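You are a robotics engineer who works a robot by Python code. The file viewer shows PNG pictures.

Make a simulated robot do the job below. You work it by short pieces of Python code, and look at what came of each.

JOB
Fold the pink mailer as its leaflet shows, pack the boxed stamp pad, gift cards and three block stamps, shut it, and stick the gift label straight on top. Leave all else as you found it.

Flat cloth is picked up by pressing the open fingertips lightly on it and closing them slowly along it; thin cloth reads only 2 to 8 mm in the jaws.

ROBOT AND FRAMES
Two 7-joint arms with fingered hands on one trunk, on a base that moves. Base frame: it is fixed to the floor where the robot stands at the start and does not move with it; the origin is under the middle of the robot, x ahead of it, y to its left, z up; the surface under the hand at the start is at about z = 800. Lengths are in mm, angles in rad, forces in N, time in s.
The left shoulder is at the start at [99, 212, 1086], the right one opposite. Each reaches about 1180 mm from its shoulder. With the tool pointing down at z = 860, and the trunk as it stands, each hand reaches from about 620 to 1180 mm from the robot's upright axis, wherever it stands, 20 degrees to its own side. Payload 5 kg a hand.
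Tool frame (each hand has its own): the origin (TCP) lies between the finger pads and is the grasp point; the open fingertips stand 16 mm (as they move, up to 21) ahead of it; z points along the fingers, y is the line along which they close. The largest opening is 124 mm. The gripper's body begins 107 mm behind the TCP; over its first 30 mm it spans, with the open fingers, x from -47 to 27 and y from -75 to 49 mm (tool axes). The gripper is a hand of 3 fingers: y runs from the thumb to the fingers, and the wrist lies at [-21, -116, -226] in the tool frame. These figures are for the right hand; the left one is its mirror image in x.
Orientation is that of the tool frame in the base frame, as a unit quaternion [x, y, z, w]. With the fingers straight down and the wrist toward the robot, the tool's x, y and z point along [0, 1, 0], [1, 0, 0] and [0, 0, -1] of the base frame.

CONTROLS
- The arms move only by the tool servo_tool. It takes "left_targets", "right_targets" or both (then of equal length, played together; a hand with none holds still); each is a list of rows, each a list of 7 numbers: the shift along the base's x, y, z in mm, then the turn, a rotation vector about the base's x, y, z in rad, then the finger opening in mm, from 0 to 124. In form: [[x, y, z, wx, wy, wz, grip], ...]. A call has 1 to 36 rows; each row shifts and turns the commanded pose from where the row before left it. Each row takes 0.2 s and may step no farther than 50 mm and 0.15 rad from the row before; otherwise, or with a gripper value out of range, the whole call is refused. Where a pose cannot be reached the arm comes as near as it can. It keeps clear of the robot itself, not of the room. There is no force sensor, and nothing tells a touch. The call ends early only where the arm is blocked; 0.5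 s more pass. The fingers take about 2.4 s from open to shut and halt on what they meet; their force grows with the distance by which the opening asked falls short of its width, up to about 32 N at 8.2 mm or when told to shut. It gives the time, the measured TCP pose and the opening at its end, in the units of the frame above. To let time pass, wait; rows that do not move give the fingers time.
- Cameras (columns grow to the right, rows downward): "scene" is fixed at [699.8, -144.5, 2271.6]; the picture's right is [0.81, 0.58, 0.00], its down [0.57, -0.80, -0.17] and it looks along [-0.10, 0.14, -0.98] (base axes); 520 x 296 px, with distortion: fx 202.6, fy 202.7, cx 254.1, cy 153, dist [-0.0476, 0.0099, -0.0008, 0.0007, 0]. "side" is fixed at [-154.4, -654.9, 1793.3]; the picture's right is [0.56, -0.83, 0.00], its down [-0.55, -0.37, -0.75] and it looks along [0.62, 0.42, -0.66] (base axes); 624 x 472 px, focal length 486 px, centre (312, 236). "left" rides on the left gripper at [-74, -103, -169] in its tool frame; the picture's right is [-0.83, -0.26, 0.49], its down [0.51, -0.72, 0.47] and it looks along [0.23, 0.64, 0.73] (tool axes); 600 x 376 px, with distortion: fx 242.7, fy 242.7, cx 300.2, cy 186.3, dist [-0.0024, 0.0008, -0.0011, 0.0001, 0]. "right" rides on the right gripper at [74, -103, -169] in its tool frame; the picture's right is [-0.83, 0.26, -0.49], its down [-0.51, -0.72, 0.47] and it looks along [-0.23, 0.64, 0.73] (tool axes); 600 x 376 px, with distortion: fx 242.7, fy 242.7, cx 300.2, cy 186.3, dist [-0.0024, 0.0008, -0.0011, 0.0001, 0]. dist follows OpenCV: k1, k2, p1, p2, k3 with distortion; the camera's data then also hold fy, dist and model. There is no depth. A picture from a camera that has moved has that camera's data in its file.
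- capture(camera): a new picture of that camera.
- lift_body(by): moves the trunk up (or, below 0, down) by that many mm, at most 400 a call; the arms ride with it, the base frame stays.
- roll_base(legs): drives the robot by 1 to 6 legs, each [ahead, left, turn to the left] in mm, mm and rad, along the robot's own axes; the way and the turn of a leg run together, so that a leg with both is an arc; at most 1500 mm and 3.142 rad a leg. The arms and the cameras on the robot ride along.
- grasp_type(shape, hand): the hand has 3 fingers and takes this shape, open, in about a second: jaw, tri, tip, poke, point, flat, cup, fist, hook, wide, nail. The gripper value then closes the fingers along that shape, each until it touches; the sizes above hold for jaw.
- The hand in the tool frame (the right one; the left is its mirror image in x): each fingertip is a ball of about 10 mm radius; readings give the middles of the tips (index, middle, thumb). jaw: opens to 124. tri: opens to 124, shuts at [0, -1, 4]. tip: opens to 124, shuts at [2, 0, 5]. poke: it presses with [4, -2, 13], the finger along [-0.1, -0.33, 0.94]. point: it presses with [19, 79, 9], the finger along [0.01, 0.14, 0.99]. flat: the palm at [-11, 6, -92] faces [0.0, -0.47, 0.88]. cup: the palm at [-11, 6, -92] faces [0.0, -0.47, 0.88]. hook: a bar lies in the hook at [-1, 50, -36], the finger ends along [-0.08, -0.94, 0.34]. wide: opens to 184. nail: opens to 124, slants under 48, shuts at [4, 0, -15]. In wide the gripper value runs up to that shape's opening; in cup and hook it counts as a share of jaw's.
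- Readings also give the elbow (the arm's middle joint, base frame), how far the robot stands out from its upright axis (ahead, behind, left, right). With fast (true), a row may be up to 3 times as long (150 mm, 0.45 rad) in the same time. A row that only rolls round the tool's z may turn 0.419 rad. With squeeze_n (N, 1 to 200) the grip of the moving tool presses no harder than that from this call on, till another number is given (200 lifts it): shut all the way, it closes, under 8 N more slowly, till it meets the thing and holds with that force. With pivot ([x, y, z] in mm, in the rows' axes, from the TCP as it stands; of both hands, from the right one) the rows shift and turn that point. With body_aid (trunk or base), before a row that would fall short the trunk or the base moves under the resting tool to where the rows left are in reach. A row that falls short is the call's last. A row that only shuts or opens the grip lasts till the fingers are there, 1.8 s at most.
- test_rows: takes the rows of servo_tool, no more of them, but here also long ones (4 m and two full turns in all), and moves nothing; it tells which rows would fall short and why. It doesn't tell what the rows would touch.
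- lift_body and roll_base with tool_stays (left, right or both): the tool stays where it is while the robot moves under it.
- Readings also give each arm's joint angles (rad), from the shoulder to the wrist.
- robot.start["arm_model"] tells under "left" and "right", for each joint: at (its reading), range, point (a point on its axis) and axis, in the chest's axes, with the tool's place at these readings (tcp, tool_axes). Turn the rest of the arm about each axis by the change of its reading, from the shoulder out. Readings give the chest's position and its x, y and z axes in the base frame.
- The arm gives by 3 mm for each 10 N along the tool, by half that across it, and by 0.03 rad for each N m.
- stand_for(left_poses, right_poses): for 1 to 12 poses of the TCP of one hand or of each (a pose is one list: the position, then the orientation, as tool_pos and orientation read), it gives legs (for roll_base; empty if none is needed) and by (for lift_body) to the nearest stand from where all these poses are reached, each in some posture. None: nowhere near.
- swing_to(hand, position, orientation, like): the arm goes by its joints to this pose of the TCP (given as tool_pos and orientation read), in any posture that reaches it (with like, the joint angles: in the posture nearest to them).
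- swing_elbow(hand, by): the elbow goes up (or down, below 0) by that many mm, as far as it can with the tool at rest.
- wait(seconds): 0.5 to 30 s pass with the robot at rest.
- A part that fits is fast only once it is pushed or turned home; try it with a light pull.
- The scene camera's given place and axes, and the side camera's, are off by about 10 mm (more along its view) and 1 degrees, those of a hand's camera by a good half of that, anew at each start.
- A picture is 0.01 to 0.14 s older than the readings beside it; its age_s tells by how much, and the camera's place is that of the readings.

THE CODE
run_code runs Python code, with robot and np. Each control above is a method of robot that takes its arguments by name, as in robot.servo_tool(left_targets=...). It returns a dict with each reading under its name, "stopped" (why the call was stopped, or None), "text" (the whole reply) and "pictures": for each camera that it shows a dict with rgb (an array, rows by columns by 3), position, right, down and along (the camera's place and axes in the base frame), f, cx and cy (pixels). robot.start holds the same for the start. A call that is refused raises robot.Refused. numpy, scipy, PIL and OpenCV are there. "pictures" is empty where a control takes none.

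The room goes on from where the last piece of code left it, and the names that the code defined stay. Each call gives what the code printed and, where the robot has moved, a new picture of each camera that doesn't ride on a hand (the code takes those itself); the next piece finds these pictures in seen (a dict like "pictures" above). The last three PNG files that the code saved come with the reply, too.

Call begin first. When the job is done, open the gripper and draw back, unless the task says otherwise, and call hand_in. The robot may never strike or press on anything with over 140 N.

Request:
begin()

```text
The code runs in /workdir/runs/start0.
t: 0.0
left_tool_pos: [691.7, -40.3, 1041.5]
left_orientation: [0.707, 0.707, 0.0, 0.0]
left_finger_gap: 123.6
left_shape: jaw
left_fingertips: [[-8.4, 71.6, 4.0], [15.8, 72.3, 4.6], [0.5, -72.2, 2.7]]
left_joint angles: [2.058, 0.375, -0.99, 1.993, 0.941, -2.011, 1.253]
left_elbow: [552.6, 360.9, 1038.7]
right_tool_pos: [457.4, -480.9, 1009.5]
right_orientation: [0.706, 0.708, 0.0, 0.0]
right_finger_gap: 123.6
right_shape: jaw
right_fingertips: [[8.4, 71.1, 5.2], [-15.6, 71.5, 5.5], [-0.1, -72.1, 1.9]]
right_joint angles: [0.443, 1.131, 0.953, 2.388, 1.419, -1.827, 0.452]
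right_elbow: [88.1, -658.6, 909.5]
trunk travel left (down, up): [-275.0, 288.0]
robot x, y, heading: [-0.6, -0.5, -0.001]
stands out: [788.0, 297.0, 445.0, 745.0]
chest position: [82.4, -0.1, 1098.1]
chest axes: [[0.8074, 0.0, -0.59], [0.0, 1.0, 0.0], [0.59, 0.0, 0.8074]]
at 0 s; pictures: scene, side
```

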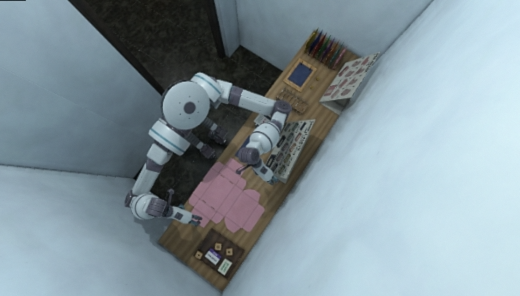

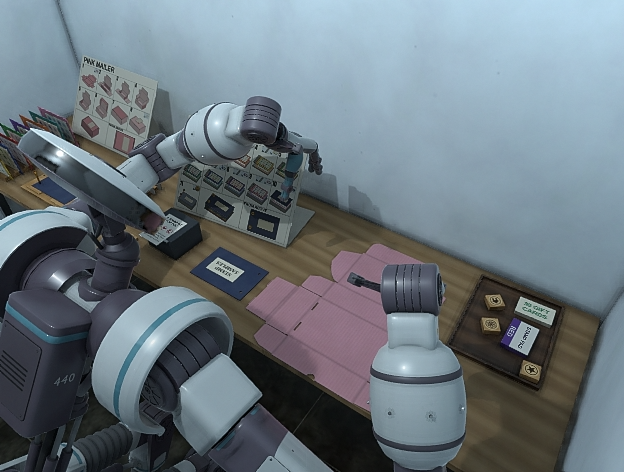

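```python
from PIL import Image
import cv2
print(robot.start.keys())
print(robot.start['arm_model'])
for c in ['left','right']:
    r=robot.capture(camera=c)
    p=r['pictures'][c]
    print({k:v for k,v in p.items() if k!='rgb'})
    Image.fromarray(p['rgb']).resize((1200,752),Image.LANCZOS).save(c+'.png')
p=robot.start['pictures']['side']
Image.fromarray(p['rgb']).resize((1560,1180),Image.LANCZOS).save('side.png')
```

```text
dict_keys(['stopped', 'text', 't', 'left_tool_pos', 'left_orientation', 'left_finger_gap', 'left_shape', 'left_fingertips', 'left_joint angles', 'left_elbow', 'right_tool_pos', 'right_orientation', 'right_finger_gap', 'right_shape', 'right_fingertips', 'right_joint angles', 'right_elbow', 'trunk travel left (down, up)', 'robot x, y, heading', 'stands out', 'chest position', 'chest axes', 'pictures', 'arm_model'])
{'left': {'at': [2.05739, 0.37455, -0.99047, 1.99299, 0.94003, -2.0101, 1.25297], 'range': [[-1.15192, 2.96706], [-0.40143, 2.56563], [-2.56563, 2.56563], [0.03491, 2.51327], [-2.86234, 2.86234], [-2.00713, 2.00713], [-3.00197, 3.00197]], 'point': [[20.0, 127.9, 0.0], [20.0, 211.7, 0.0], [138.1, 264.2, 62.5], [414.1, 358.8, 230.7], [395.4, 237.8, 309.9], [298.0, -20.4, 428.3], [350.7, -20.4, 412.4]], 'axis': [[0.0, -1.0, 0.0], [-0.4676, 0.0, 0.884], [-0.8227, -0.3658, -0.4352], [0.5683, -0.5103, -0.6454], [0.3243, 0.8599, -0.3943], [-0.2755, -0.3129, -0.9089], [-0.957, -0.0006, 0.2902]], 'slides': [False, False, False, False, False, False, False], 'tcp': [524.5, -41.6, 314.5], 'tool_axes': [[-0.0007, 1.0, -0.0003], [0.8077, 0.0007, 0.5896], [0.5896, 0.0002, -0.8077]]}, 'right': {'at': [0.44244, 1.13167, 0.95382, 2.38778, 1.41948, -1.82788, 0.45256], 'range': [[-1.15192, 2.96706], [-0.40143, 2.56563], [-2.56563, 2.56563], [0.03491, 2.51327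], [-2.86234, 2.86234], [-2.00713, 2.00713], [-3.00197, 3.00197]], 'point': [[20.0, -128.0, 0.0], [20.0, -211.7, 0.0], [46.1, -341.6, -55.1], [114.5, -657.2, -151.0], [125.6, -628.8, -8.4], [128.3, -501.9, 263.8], [180.9, -501.8, 247.8]], 'axis': [[0.0, -1.0, 0.0], [-0.9037, 0.0, -0.4282], [0.182, -0.9051, -0.3842], [-0.9613, -0.246, 0.124], [0.0088, 0.4227, 0.9062], [0.1272, -0.8994, 0.4182], [0.957, 0.0005, -0.29]], 'slides': [False, False, False, False, False, False, False], 'tcp': [354.8, -480.4, 149.9], 'tool_axes': [[-0.0005, 1.0, 0.0003], [0.8076, 0.0002, 0.5898], [0.5898, 0.0005, -0.8076]]}}
{'position': array([ 589. , -115.8, 1212.8]), 'right': array([-0.2629, -0.831 , -0.4901]), 'down': array([-0.7221,  0.5063, -0.4713]), 'along': array([ 0.6399,  0.23  , -0.7333]), 'f': 242.7, 'cx': 300.2, 'cy': 186.3, 'fy': 242.7, 'dist': array([-0.0024,  0.0008, -0.0011,  0.0001,  0.    ]), 'model': 'radial', 'age_s': 0.037}
{'position': array([ 354. , -407. , 1178.8]), 'right': array([ 0.2614, -0.83  ,  0.4927]), 'down': array([-0.7222, -0.5068, -0.4707]), 'along': array([ 0.6404, -0.2328, -0.7319]), 'f': 242.7, 'cx': 300.2, 'cy': 186.3, 'fy': 242.7, 'dist': array([-0.0024,  0.0008, -0.0011,  0.0001,  0.    ]), 'model': 'radial', 'age_s': 0.042}
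at 0 s; pictures: left.png, right.png, side.png
```

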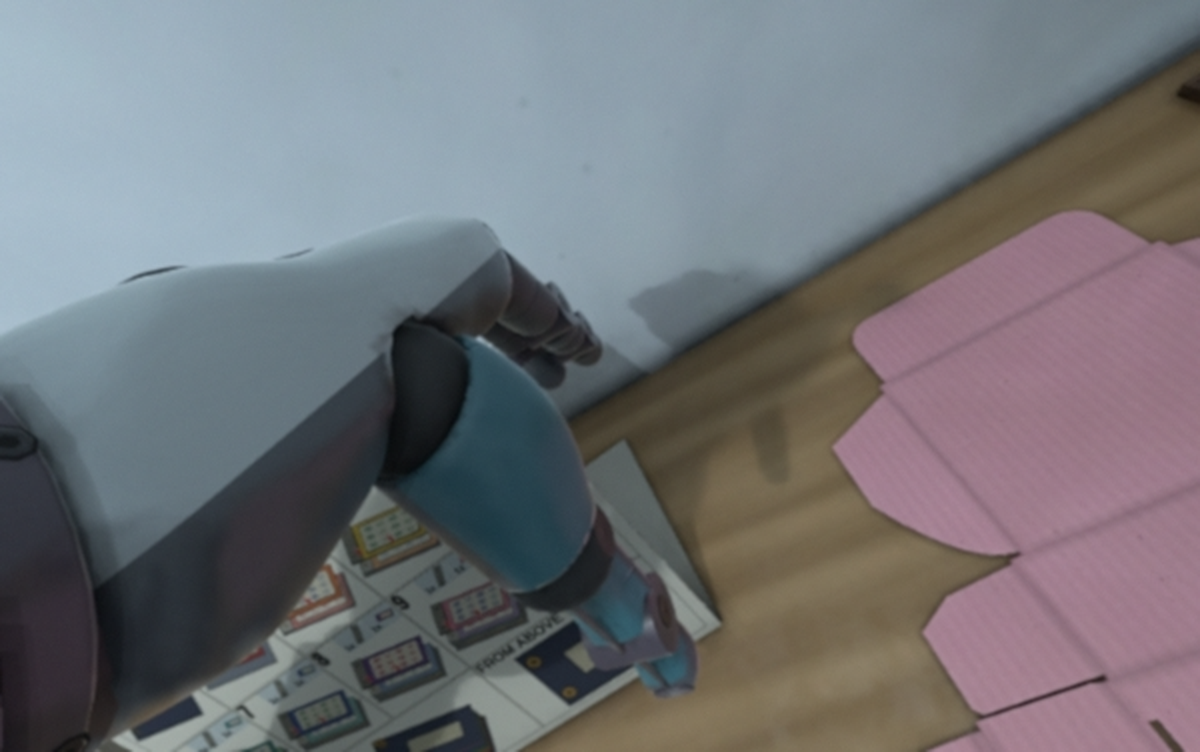

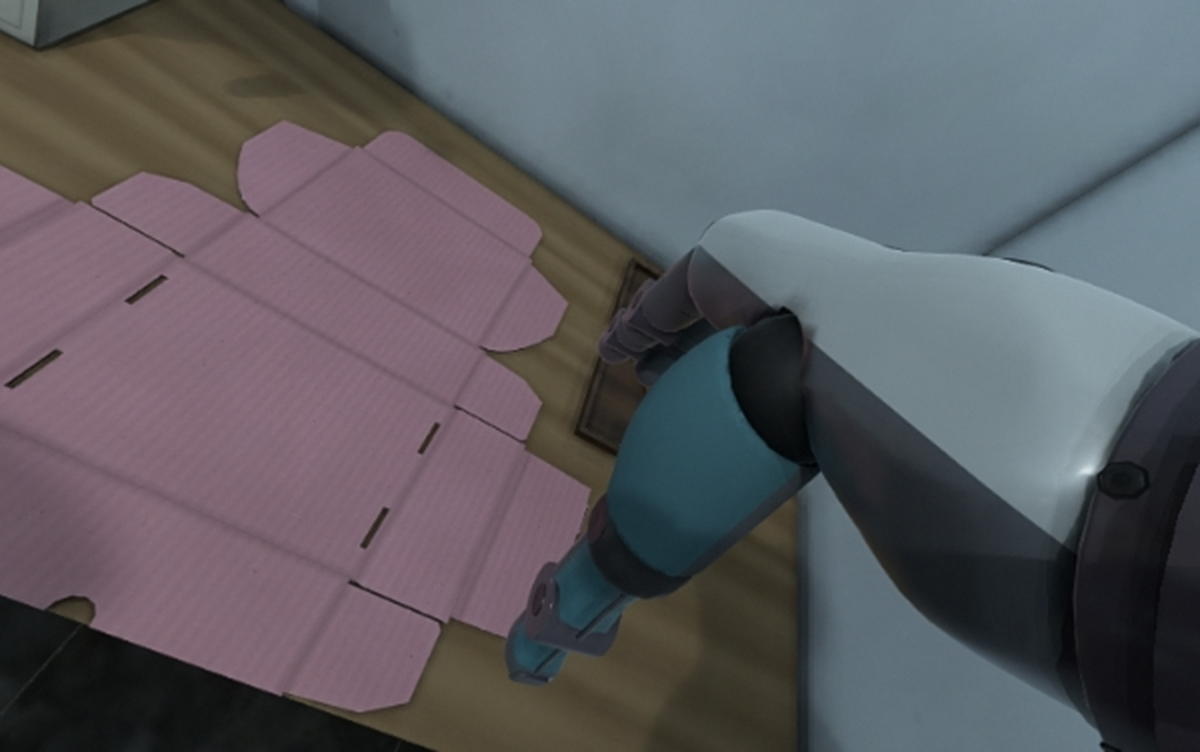

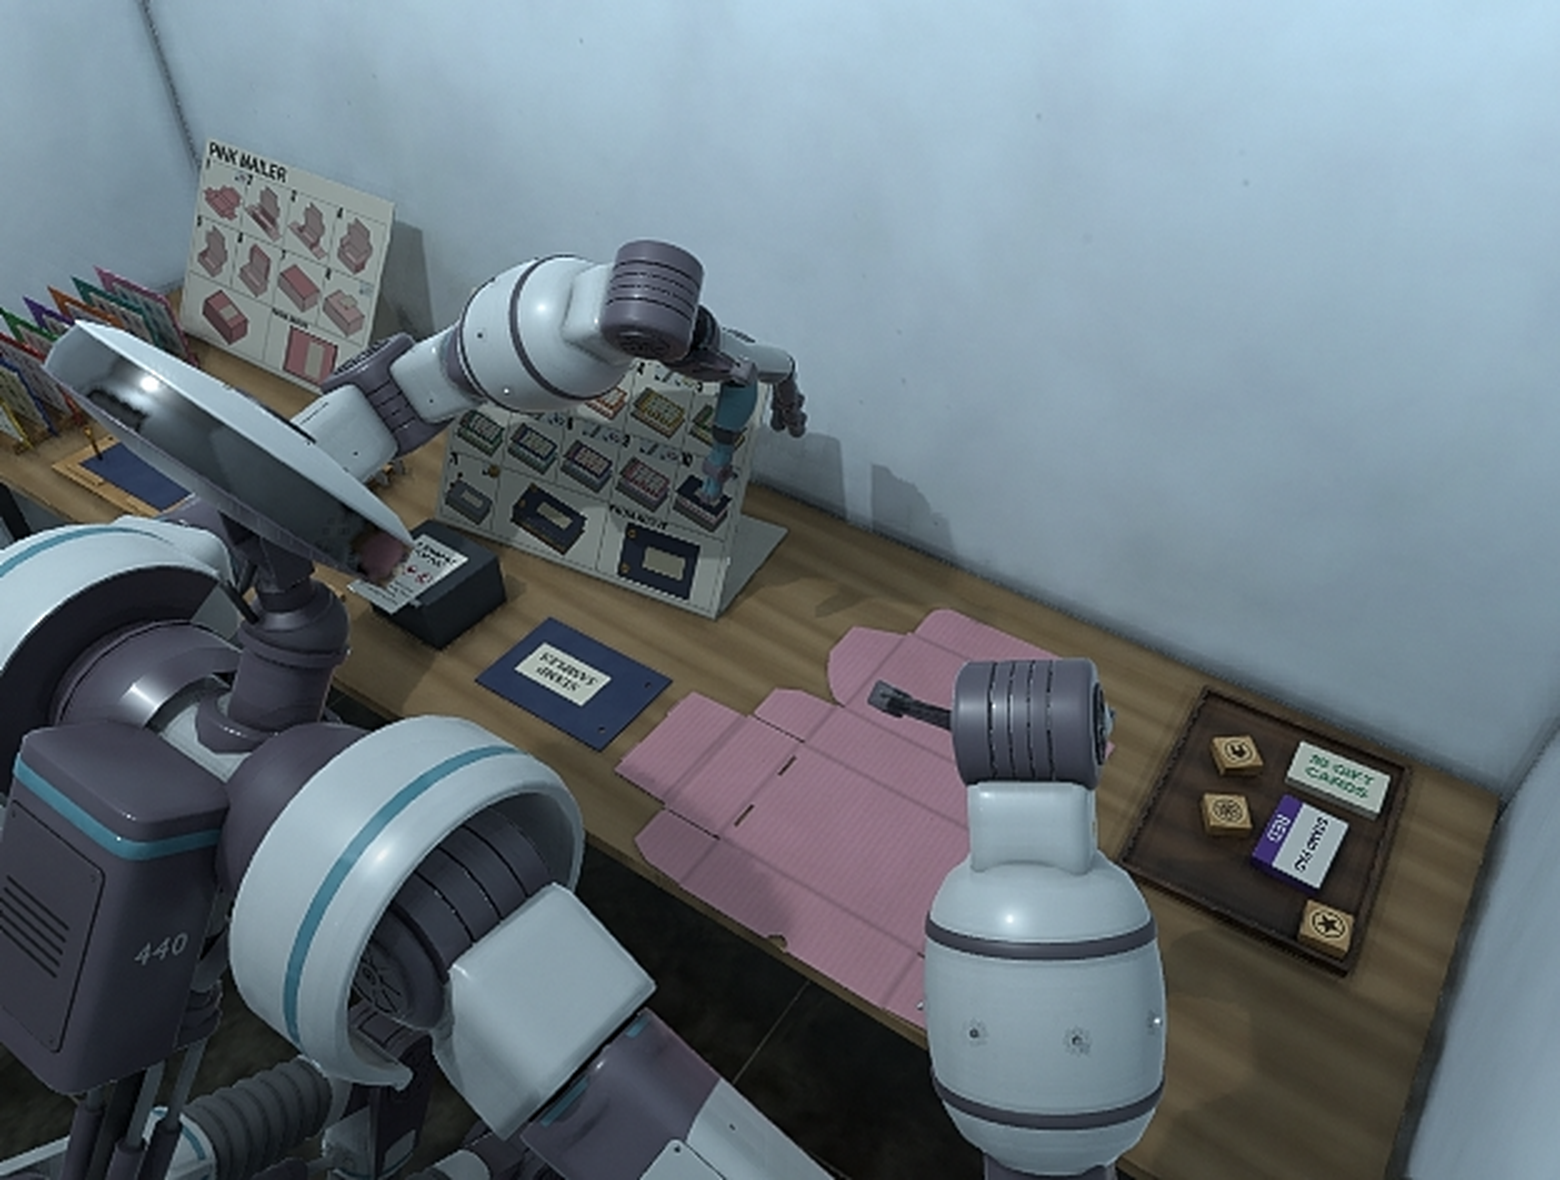

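```python
from scipy.spatial.transform import Rotation as Rot
np.set_printoptions(precision=1,suppress=True,linewidth=160)
def KD(p):
    K=np.array([[p['f'],0,p['cx']],[0,p.get('fy',p['f']),p['cy']],[0,0,1.]])
    return K,np.array(p.get('dist',np.zeros(5)),float)
def ray(p,u,v):
    K,D=KD(p)
    n=cv2.undistortPoints(np.array([[[u,v]]],float),K,D)[0,0]
    d=n[0]*np.array(p['right'])+n[1]*np.array(p['down'])+np.array(p['along'])
    return np.array(p['position'],float),d/np.linalg.norm(d)
def hit(p,u,v,z=800):
    o,d=ray(p,u,v); return o+d*(z-o[2])/d[2]
def proj(p,X):
    X=np.atleast_2d(np.array(X,float))-np.array(p['position'])
    c=np.stack([X@np.array(p['right']),X@np.array(p['down']),X@np.array(p['along'])],1)
    K,D=KD(p)
    return cv2.projectPoints(c.reshape(-1,1,3),np.zeros(3),np.zeros(3),K,D)[0].reshape(-1,2)
def tri(obs):
    A=np.zeros((3,3));b=np.zeros(3)
    for p,u,v in obs:
        o,d=ray(p,u,v);M=np.eye(3)-np.outer(d,d);A+=M;b+=M@o
    X=np.linalg.solve(A,b)
    return X,[float(np.linalg.norm(np.cross(X-ray(*o)[0],ray(*o)[1]))) for o in obs]
def save(p,name,s=2,box=None):
    im=Image.fromarray(p['rgb'])
    if box: im=im.crop(box)
    im.resize((int(im.width*s),int(im.height*s)),Image.LANCZOS).save(name)
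def ortho(p,z,xr,yr,s=2,name=None,grid=50):
    # top view: up = +x, left = +y
    xs=np.arange(xr[1],xr[0],-1/s); ys=np.arange(yr[1],yr[0],-1/s)
    Y,X=np.meshgrid(ys,xs)
    P=np.stack([X.ravel(),Y.ravel(),np.full(X.size,z)],1)-np.array(p['position'])
    a=P@np.array(p['along']); x=P@np.array(p['right'])/a; y=P@np.array(p['down'])/a
    K,D=KD(p); r2=x*x+y*y
    k=1+D[0]*r2+D[1]*r2*r2+D[4]*r2**3
    xd=x*k+2*D[2]*x*y+D[3]*(r2+2*x*x); yd=y*k+D[2]*(r2+2*y*y)+2*D[3]*x*y
    u=K[0,0]*xd+K[0,2]; v=K[1,1]*yd+K[1,2]
    u[a<=0]=-10
    im=cv2.remap(p['rgb'],u.reshape(X.shape).astype(np.float32),v.reshape(X.shape).astype(np.float32),cv2.INTER_CUBIC)
    im=np.ascontiguousarray(im)
    if grid:
        ov=im.copy()
        for gx in np.arange(np.ceil(xr[0]/grid)*grid,xr[1],grid):
            r=int(round((xr[1]-gx)*s)); cv2.line(ov,(0,r),(im.shape[1],r),(0,255,255),1); cv2.putText(im,str(int(gx)),(2,r-2),0,0.45,(255,255,0),1);cv2.putText(ov,str(int(gx)),(2,r-2),0,0.45,(255,255,0),1)
        for gy in np.arange(np.ceil(yr[0]/grid)*grid,yr[1],grid):
            c=int(round((yr[1]-gy)*s)); cv2.line(ov,(c,0),(c,im.shape[0]),(0,255,255),1); cv2.putText(im,str(int(gy)),(c+2,12),0,0.45,(255,255,0),1);cv2.putText(ov,str(int(gy)),(c+2,12),0,0.45,(255,255,0),1)
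        im=cv2.addWeighted(im,0.72,ov,0.28,0)
    if name: Image.fromarray(im).save(name)
    return im
S0=robot.start['pictures']
ortho(S0['side'],800,(250,950),(-850,1100),0.9,'a.png',100)
ortho(S0['scene'],800,(-300,1100),(-1000,1300),0.7,'b.png',100)
PL0=robot.capture(camera='left')['pictures']['left']
PR0=robot.capture(camera='right')['pictures']['right']
ortho(PR0,800,(300,900),(-750,50),2,'c.png',50)
```

```text
at 0 s; pictures: a.png, b.png, c.png
```

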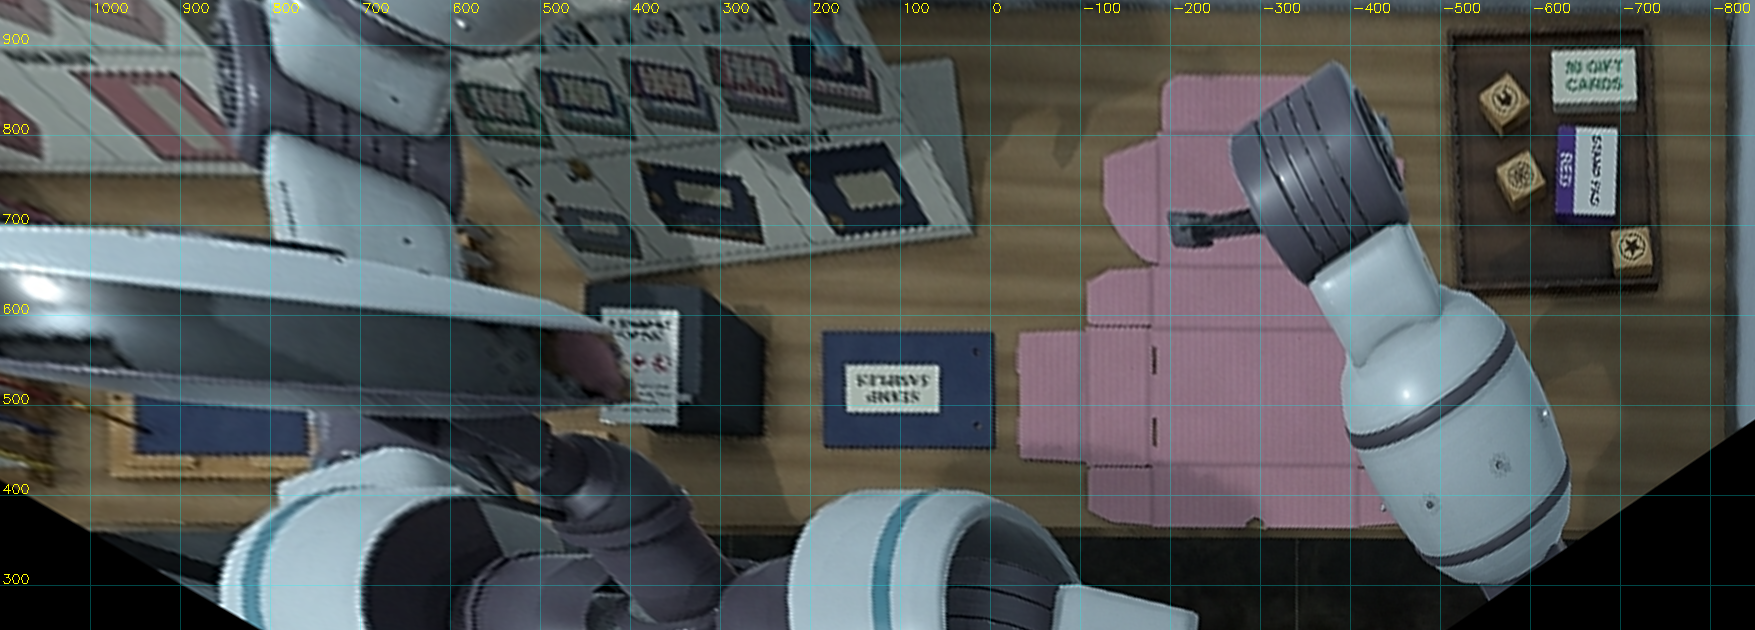

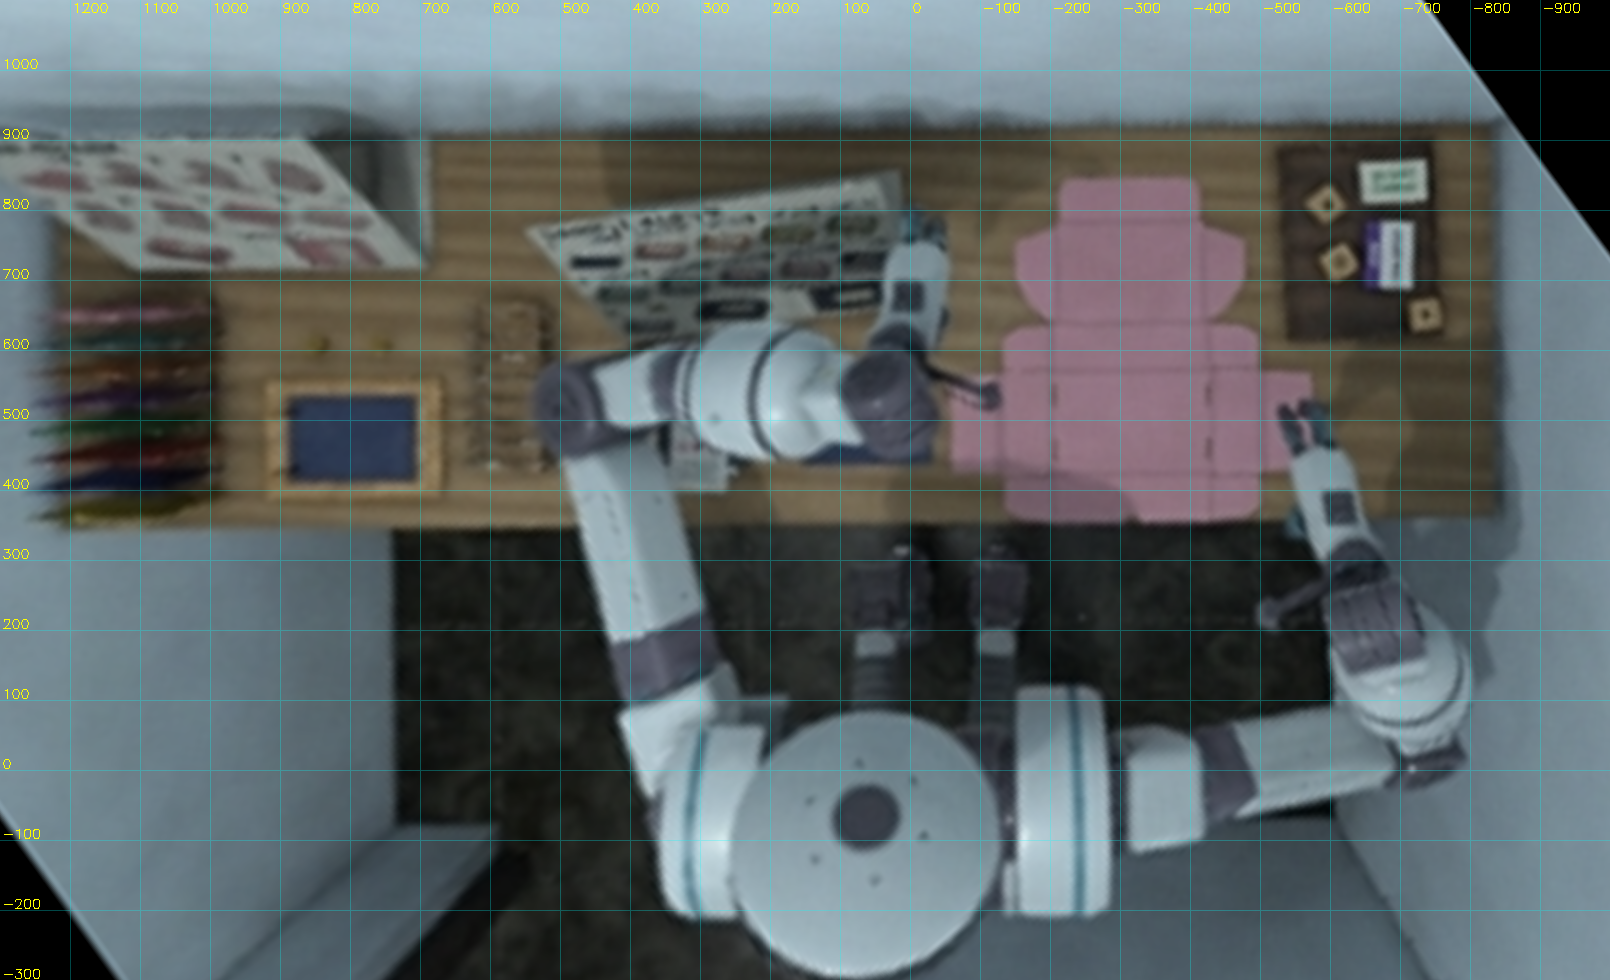

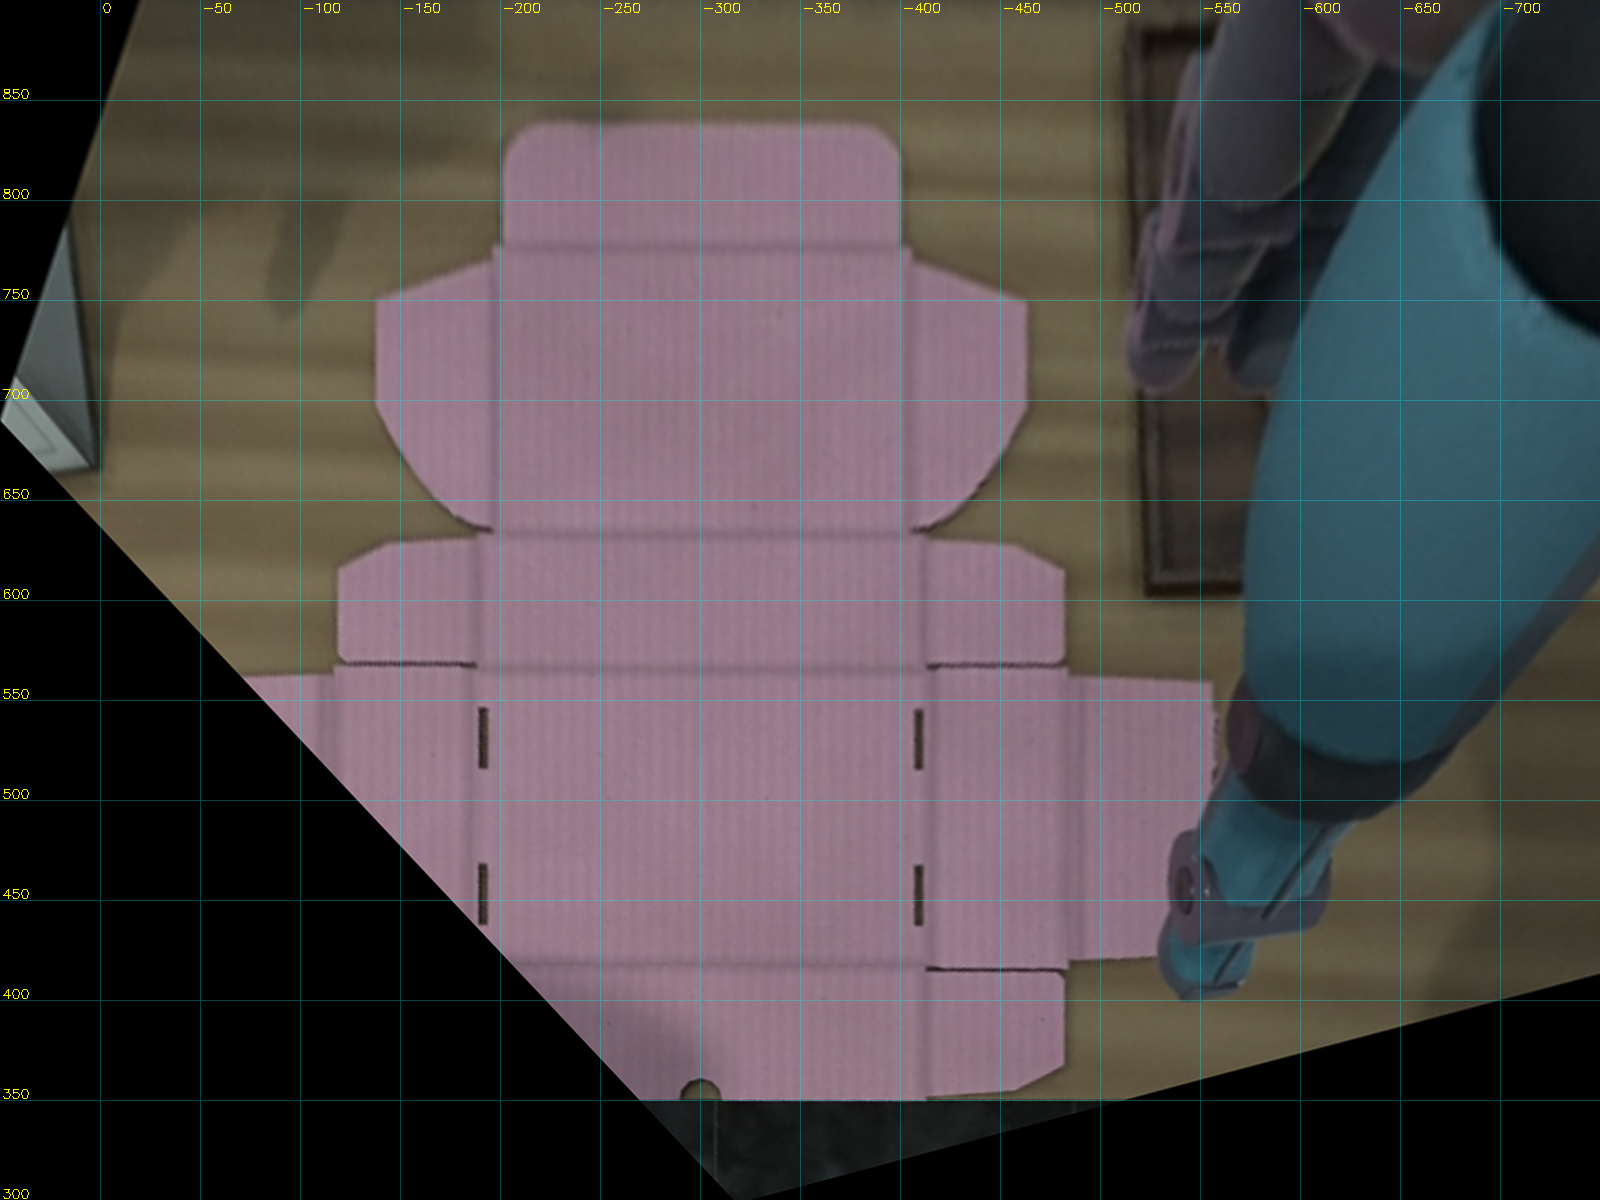

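```python
save(S0['scene'],'a.png',5,(260,10,420,170))
save(S0['side'],'b.png',7,(60,40,190,170))
sd,sc=S0['side'],S0['scene']
ST=dict(robot.start)
def upd(r):
    global ST
    for k,v in r.items():
        if k not in('pictures',): ST[k]=v
    return r
def pose(h):
    return np.array(ST[h+'_tool_pos'],float),Rot.from_quat(ST[h+'_orientation'])
def cap(c):
    r=upd(robot.capture(camera=c)); return r['pictures'][c]
print(hit(sd,183/2.5,335/2.5),hit(sd,360/2.5,395/2.5))
print(robot.start['text'])
```

```text
[ 750.2 1138.1  800. ] [789.6 759.6 800. ]
t: 0.0
left_tool_pos: [691.7, -40.3, 1041.5]
left_orientation: [0.707, 0.707, 0.0, 0.0]
left_finger_gap: 123.6
left_shape: jaw
left_fingertips: [[-8.4, 71.6, 4.0], [15.8, 72.3, 4.6], [0.5, -72.2, 2.7]]
left_joint angles: [2.058, 0.375, -0.99, 1.993, 0.941, -2.011, 1.253]
left_elbow: [552.6, 360.9, 1038.7]
right_tool_pos: [457.4, -480.9, 1009.5]
right_orientation: [0.706, 0.708, 0.0, 0.0]
right_finger_gap: 123.6
right_shape: jaw
right_fingertips: [[8.4, 71.1, 5.2], [-15.6, 71.5, 5.5], [-0.1, -72.1, 1.9]]
right_joint angles: [0.443, 1.131, 0.953, 2.388, 1.419, -1.827, 0.452]
right_elbow: [88.1, -658.6, 909.5]
trunk travel left (down, up): [-275.0, 288.0]
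robot x, y, heading: [-0.6, -0.5, -0.001]
stands out: [788.0, 297.0, 445.0, 745.0]
chest position: [82.4, -0.1, 1098.1]
chest axes: [[0.8074, 0.0, -0.59], [0.0, 1.0, 0.0], [0.59, 0.0, 0.8074]]
at 0 s; pictures: a.png, b.png
```

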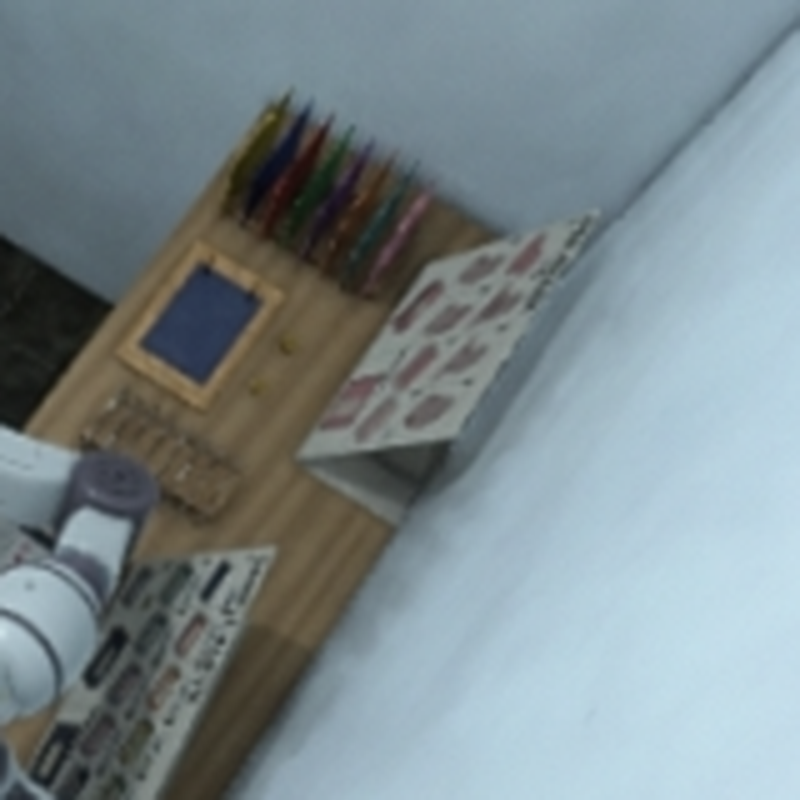

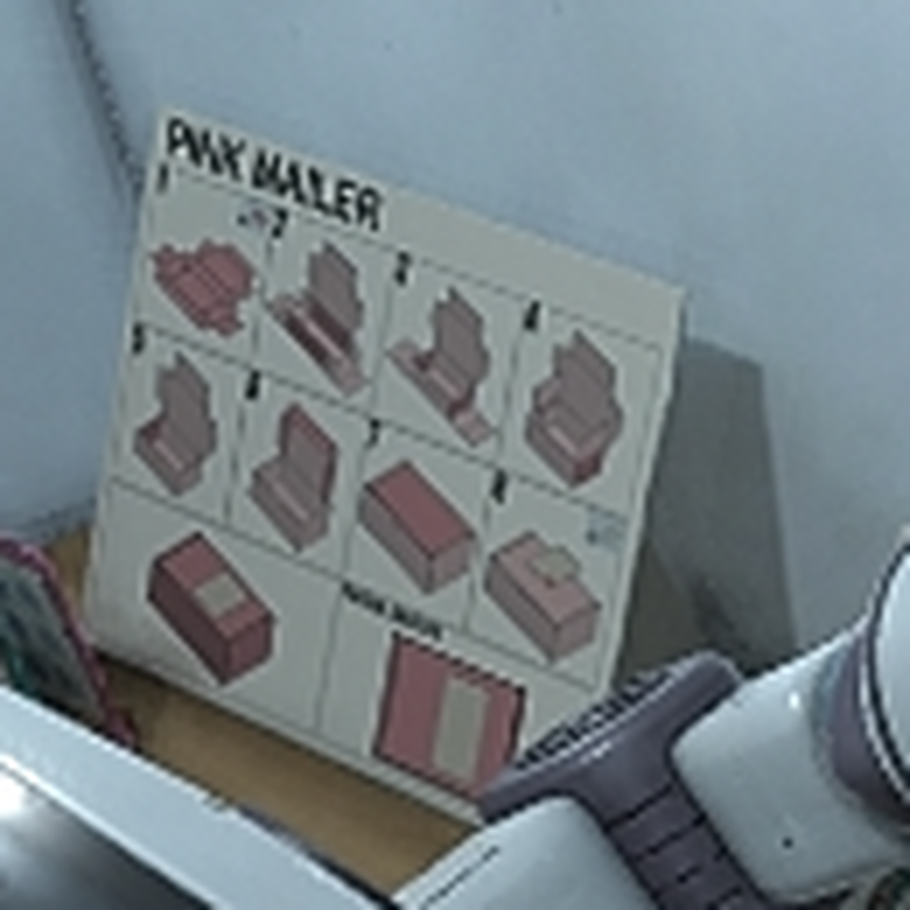

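```python
print(tri([(sd,60+165/7,40+105/7),(sc,260+598/5,10+210/5)]))
print(tri([(sd,60+685/7,40+292/7),(sc,260+452/5,10+440/5)]))
print(tri([(sd,60+82/7,40+645/7),(sc,260+430/5,10+262/5)]))
print(hit(sc,260+298/5,10+458/5))
print('other leaflet top', tri([(sd,768/2.5,365/2.5),(sc,315,120)]), hit(sc,260+275/5,10+547/5,1100))
R0=Rot.from_matrix(np.array([[0,1,0],[1,0,0],[0,0,-1.]]).T)
CAM={'left':(np.array([-74,-103,-169.]),np.array([-0.83,-0.26,0.49]),np.array([0.51,-0.72,0.47]),np.array([0.23,0.64,0.73])),
     'right':(np.array([74,-103,-169.]),np.array([-0.83,0.26,-0.49]),np.array([-0.51,-0.72,0.47]),np.array([-0.23,0.64,0.73]))}
def plan(p0,r0,p1,r1,g0,g1=None,step=40,astep=0.12,nmin=1):
    if g1 is None:g1=g0
    d=np.array(p1,float)-p0; w=(r1*r0.inv()).as_rotvec()
    n=int(max(nmin,np.ceil(np.linalg.norm(d)/step),np.ceil(np.linalg.norm(w)/astep)))
    return [list(map(float,d/n))+list(map(float,w/n))+[float(g0+(g1-g0)*(i+1)/n)] for i in range(n)]
import inspect
try:
    print(inspect.signature(robot.servo_tool)); print([m for m in dir(robot) if not m.startswith('_')])
except Exception as e: print(e)
def rz(d): return Rot.from_euler('z',d,degrees=True)
def ry(d): return Rot.from_euler('y',d,degrees=True)
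def rx(d): return Rot.from_euler('x',d,degrees=True)
p,r=pose('left')
R1=rz(35)*ry(-25)*R0
print('cam', R1.apply(CAM['left'][0]),R1.apply(CAM['left'][3]))
rows=plan(p,r,p+[0,0,150],r,124,step=400)+plan(p+[0,0,150],r,[550,800,1150],R1,124,step=200,astep=1)
print(robot.test_rows(left_targets=rows))
```

```text
(array([ 856.6, 1057.7, 1104. ]), [4.564107265269399, 4.564107265268953])
(array([ 862.6,  665. , 1095.6]), [6.4416974704649155, 6.441697470464917])
(array([ 719.1, 1077.8,  840.9]), [2.645221267262513, 2.6452212672628668])
[726.9 691.2 800. ]
other leaflet top (array([ 814.2,  213.3, 1114.5]), [175.21481358998648, 175.21481358998648]) [ 760.   406.4 1100. ]
(**given)
['Refused', 'start']
cam [ -92.5 -155.1  109.6] [ 0.6  0.7 -0.4]
{'stopped': None, 'text': 'every row is in reach\nleft fingertips at the last pose, as now bent (base frame): [[610.0, 829.0, 1177.0], [596.0, 851.0, 1177.0], [498.0, 762.0, 1119.0]]', 'every row is in reach': '', 'left fingertips at the last pose, as now bent (base frame)': [[610.0, 829.0, 1177.0], [596.0, 851.0, 1177.0], [498.0, 762.0, 1119.0]], 'pictures': {}}
at 0 s; pictures: scene, side
```

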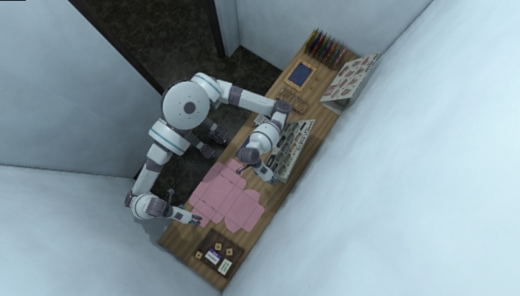

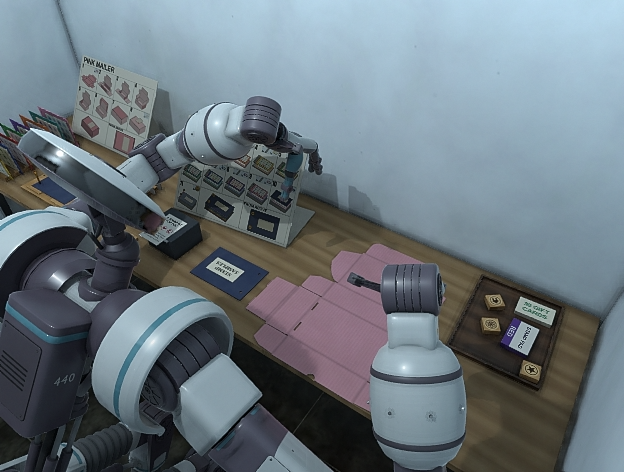

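```python
CMD={h:[*pose(h),124.] for h in('left','right')}
def show(r=None):
    for h in('left','right'):
        p,q=pose(h); print(h,p,'cmd-err',p-CMD[h][0],'ang %.3f'%(q*CMD[h][1].inv()).magnitude(),'gap',ST[h+'_finger_gap'],'elb',ST[h+'_elbow'])
def sync(h=None):
    for k in([h] if h else ['left','right']):
        CMD[k][0],CMD[k][1]=pose(k)
def send(rows,quiet=False,**kw):
    # rows: dict hand-> list
    n=max(len(v) for v in rows.values())
    for h in rows:
        while len(rows[h])<n: rows[h].append([0,0,0,0,0,0,rows[h][-1][6]])
    for i in range(0,n,36):
        r=upd(robot.servo_tool(**{h+'_targets':v[i:i+36] for h,v in rows.items()},**kw))
        for h,v in rows.items():
            for a in v[i:i+36]:
                CMD[h][0]=CMD[h][0]+a[:3];CMD[h][1]=Rot.from_rotvec(a[3:6])*CMD[h][1];CMD[h][2]=a[6]
        if r['stopped']:
            print('STOPPED',r['stopped']); show(); sync(); raise RuntimeError('stopped')
    if not quiet: show()
    return r
def mkrows(h,wps,step=40,astep=0.12):
    p,r,g=CMD[h]; rows=[]
    for w in wps:
        w=list(w)+[None]*(4-len(w))
        p1=p if w[0] is None else np.array(w[0],float); r1=r if w[1] is None else w[1]; g1=g if w[2] is None else w[2]
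        rows+=plan(p,r,p1,r1,g,g1,w[3] or step,astep); p,r,g=p1,r1,g1
    return rows
def go(h,*wps,step=40,astep=0.12,quiet=False,**kw):
    return send({h:mkrows(h,wps,step,astep)},quiet,**kw)
def test(h,*wps):
    rows=mkrows(h,wps,150,0.4)
    t=robot.test_rows(**{h+'_targets':rows})['text']; print(t); return t
test('left',([560,-40,1170],),([540,500,1170],),([540,950,1130],ry(-20)*R0))
go('left',([560,-40,1170],),([540,500,1170],),([540,950,1130],ry(-20)*R0))
p=cap('left');save(p,'left.png')
```

```text
every row is in reach
left fingertips at the last pose, as now bent (base frame): [[608.0, 940.0, 1151.0], [609.0, 965.0, 1151.0], [473.0, 949.0, 1104.0]]
left [ 541.3  949.1 1130.3] cmd-err [ 1.3 -0.9  0.3] ang 0.002 gap 123.6 elb [86.0, 692.8, 1094.4]
right [ 457.5 -480.8 1009.5] cmd-err [0.1 0.1 0. ] ang 0.000 gap 123.7 elb [86.7, -659.9, 908.5]
at 7 s; pictures: scene, side, left.png
```

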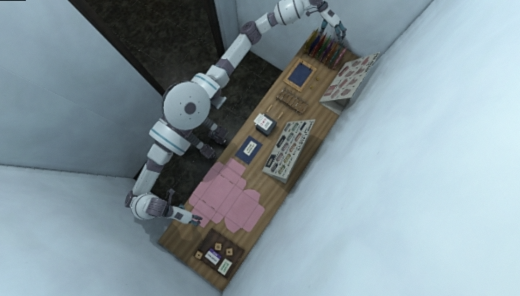

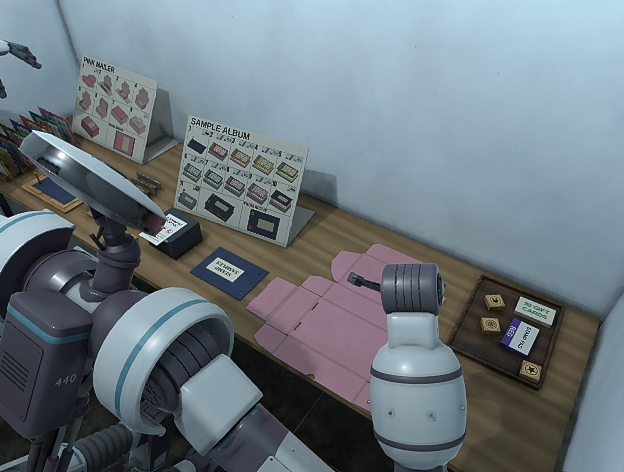

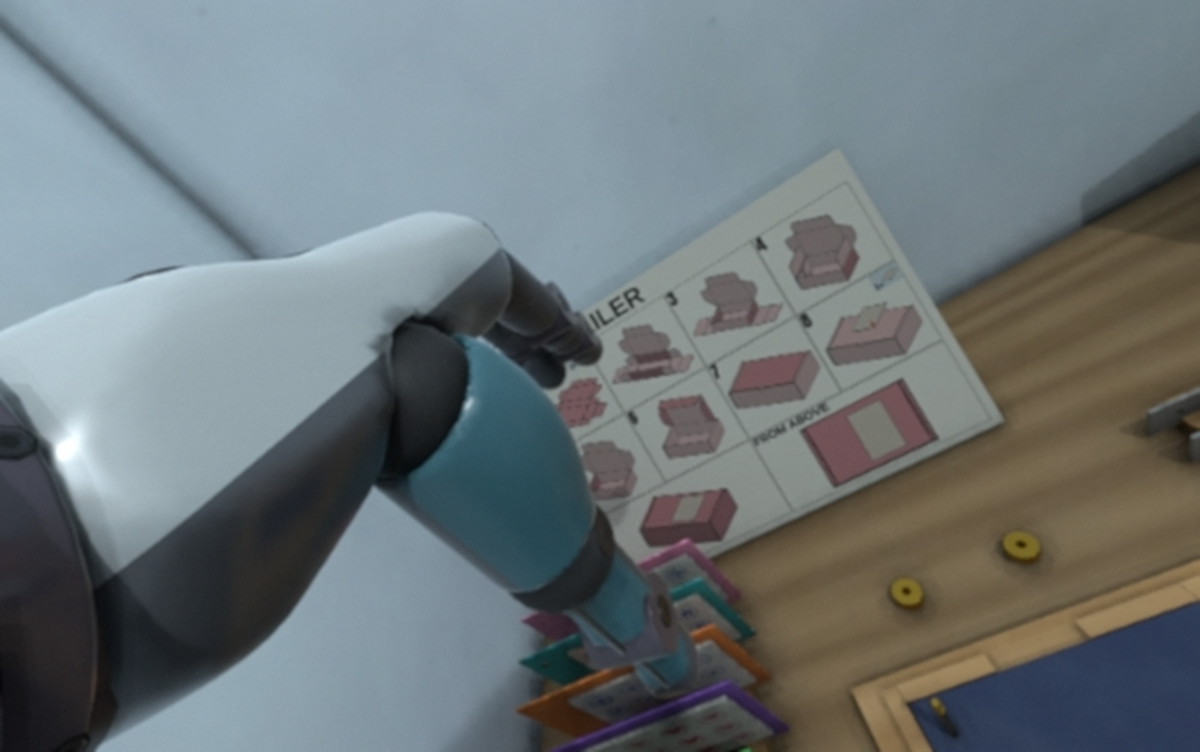

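```python
def rectify(p,O,U,V,w,h,s=3,name=None):
    U=np.array(U,float);V=np.array(V,float)
    a,b=np.meshgrid(np.arange(0,w,1/s),np.arange(0,h,1/s))
    P=np.array(O)+a.reshape(-1,1)*U+b.reshape(-1,1)*V-np.array(p['position'])
    al=P@np.array(p['along']); x=P@np.array(p['right'])/al; y=P@np.array(p['down'])/al
    K,D=KD(p); r2=x*x+y*y
    k=1+D[0]*r2+D[1]*r2*r2
    xd=x*k+2*D[2]*x*y+D[3]*(r2+2*x*x); yd=y*k+D[2]*(r2+2*y*y)+2*D[3]*x*y
    u=K[0,0]*xd+K[0,2]; v=K[1,1]*yd+K[1,2]; u[al<=0]=-10
    im=cv2.remap(p['rgb'],u.reshape(a.shape).astype(np.float32),v.reshape(a.shape).astype(np.float32),cv2.INTER_CUBIC)
    if name: Image.fromarray(im).save(name)
    return im
pA=p
print(tri([(p,838/2,150/2),(sd,60+685/7,40+292/7),(sc,260+452/5,10+440/5)]),hit(p,1003/2,425/2))
R1=ry(-20)*rz(25)*R0
test('left',([600,930,1100],R1),([680,920,1000],R1))
go('left',([600,930,1100],R1),([680,920,1000],R1))
p=cap('left');save(p,'left.png')
V=np.array([-0.42,0,-0.907])
rectify(p,[862,1090,1115],[0,-1,0],V,440,360,3.5,'a.png');pB=p
```

```text
(array([ 871.5,  686.5, 1071.5]), [10.47778684127801, 16.221926133562402, 9.18179186559735]) [719.4 691.5 800. ]
every row is in reach
left fingertips at the last pose, as now bent (base frame): [[746.0, 941.0, 1021.0], [737.0, 964.0, 1017.0], [620.0, 889.0, 977.0]]
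left [ 680.7  920.1 1000.1] cmd-err [0.7 0.1 0.1] ang 0.003 gap 123.6 elb [110.6, 690.8, 1090.7]
right [ 457.6 -480.6 1009.6] cmd-err [0.2 0.3 0.1] ang 0.000 gap 123.7 elb [86.7, -659.9, 908.5]
at 9 s; pictures: scene, side, left.png, a.png
```

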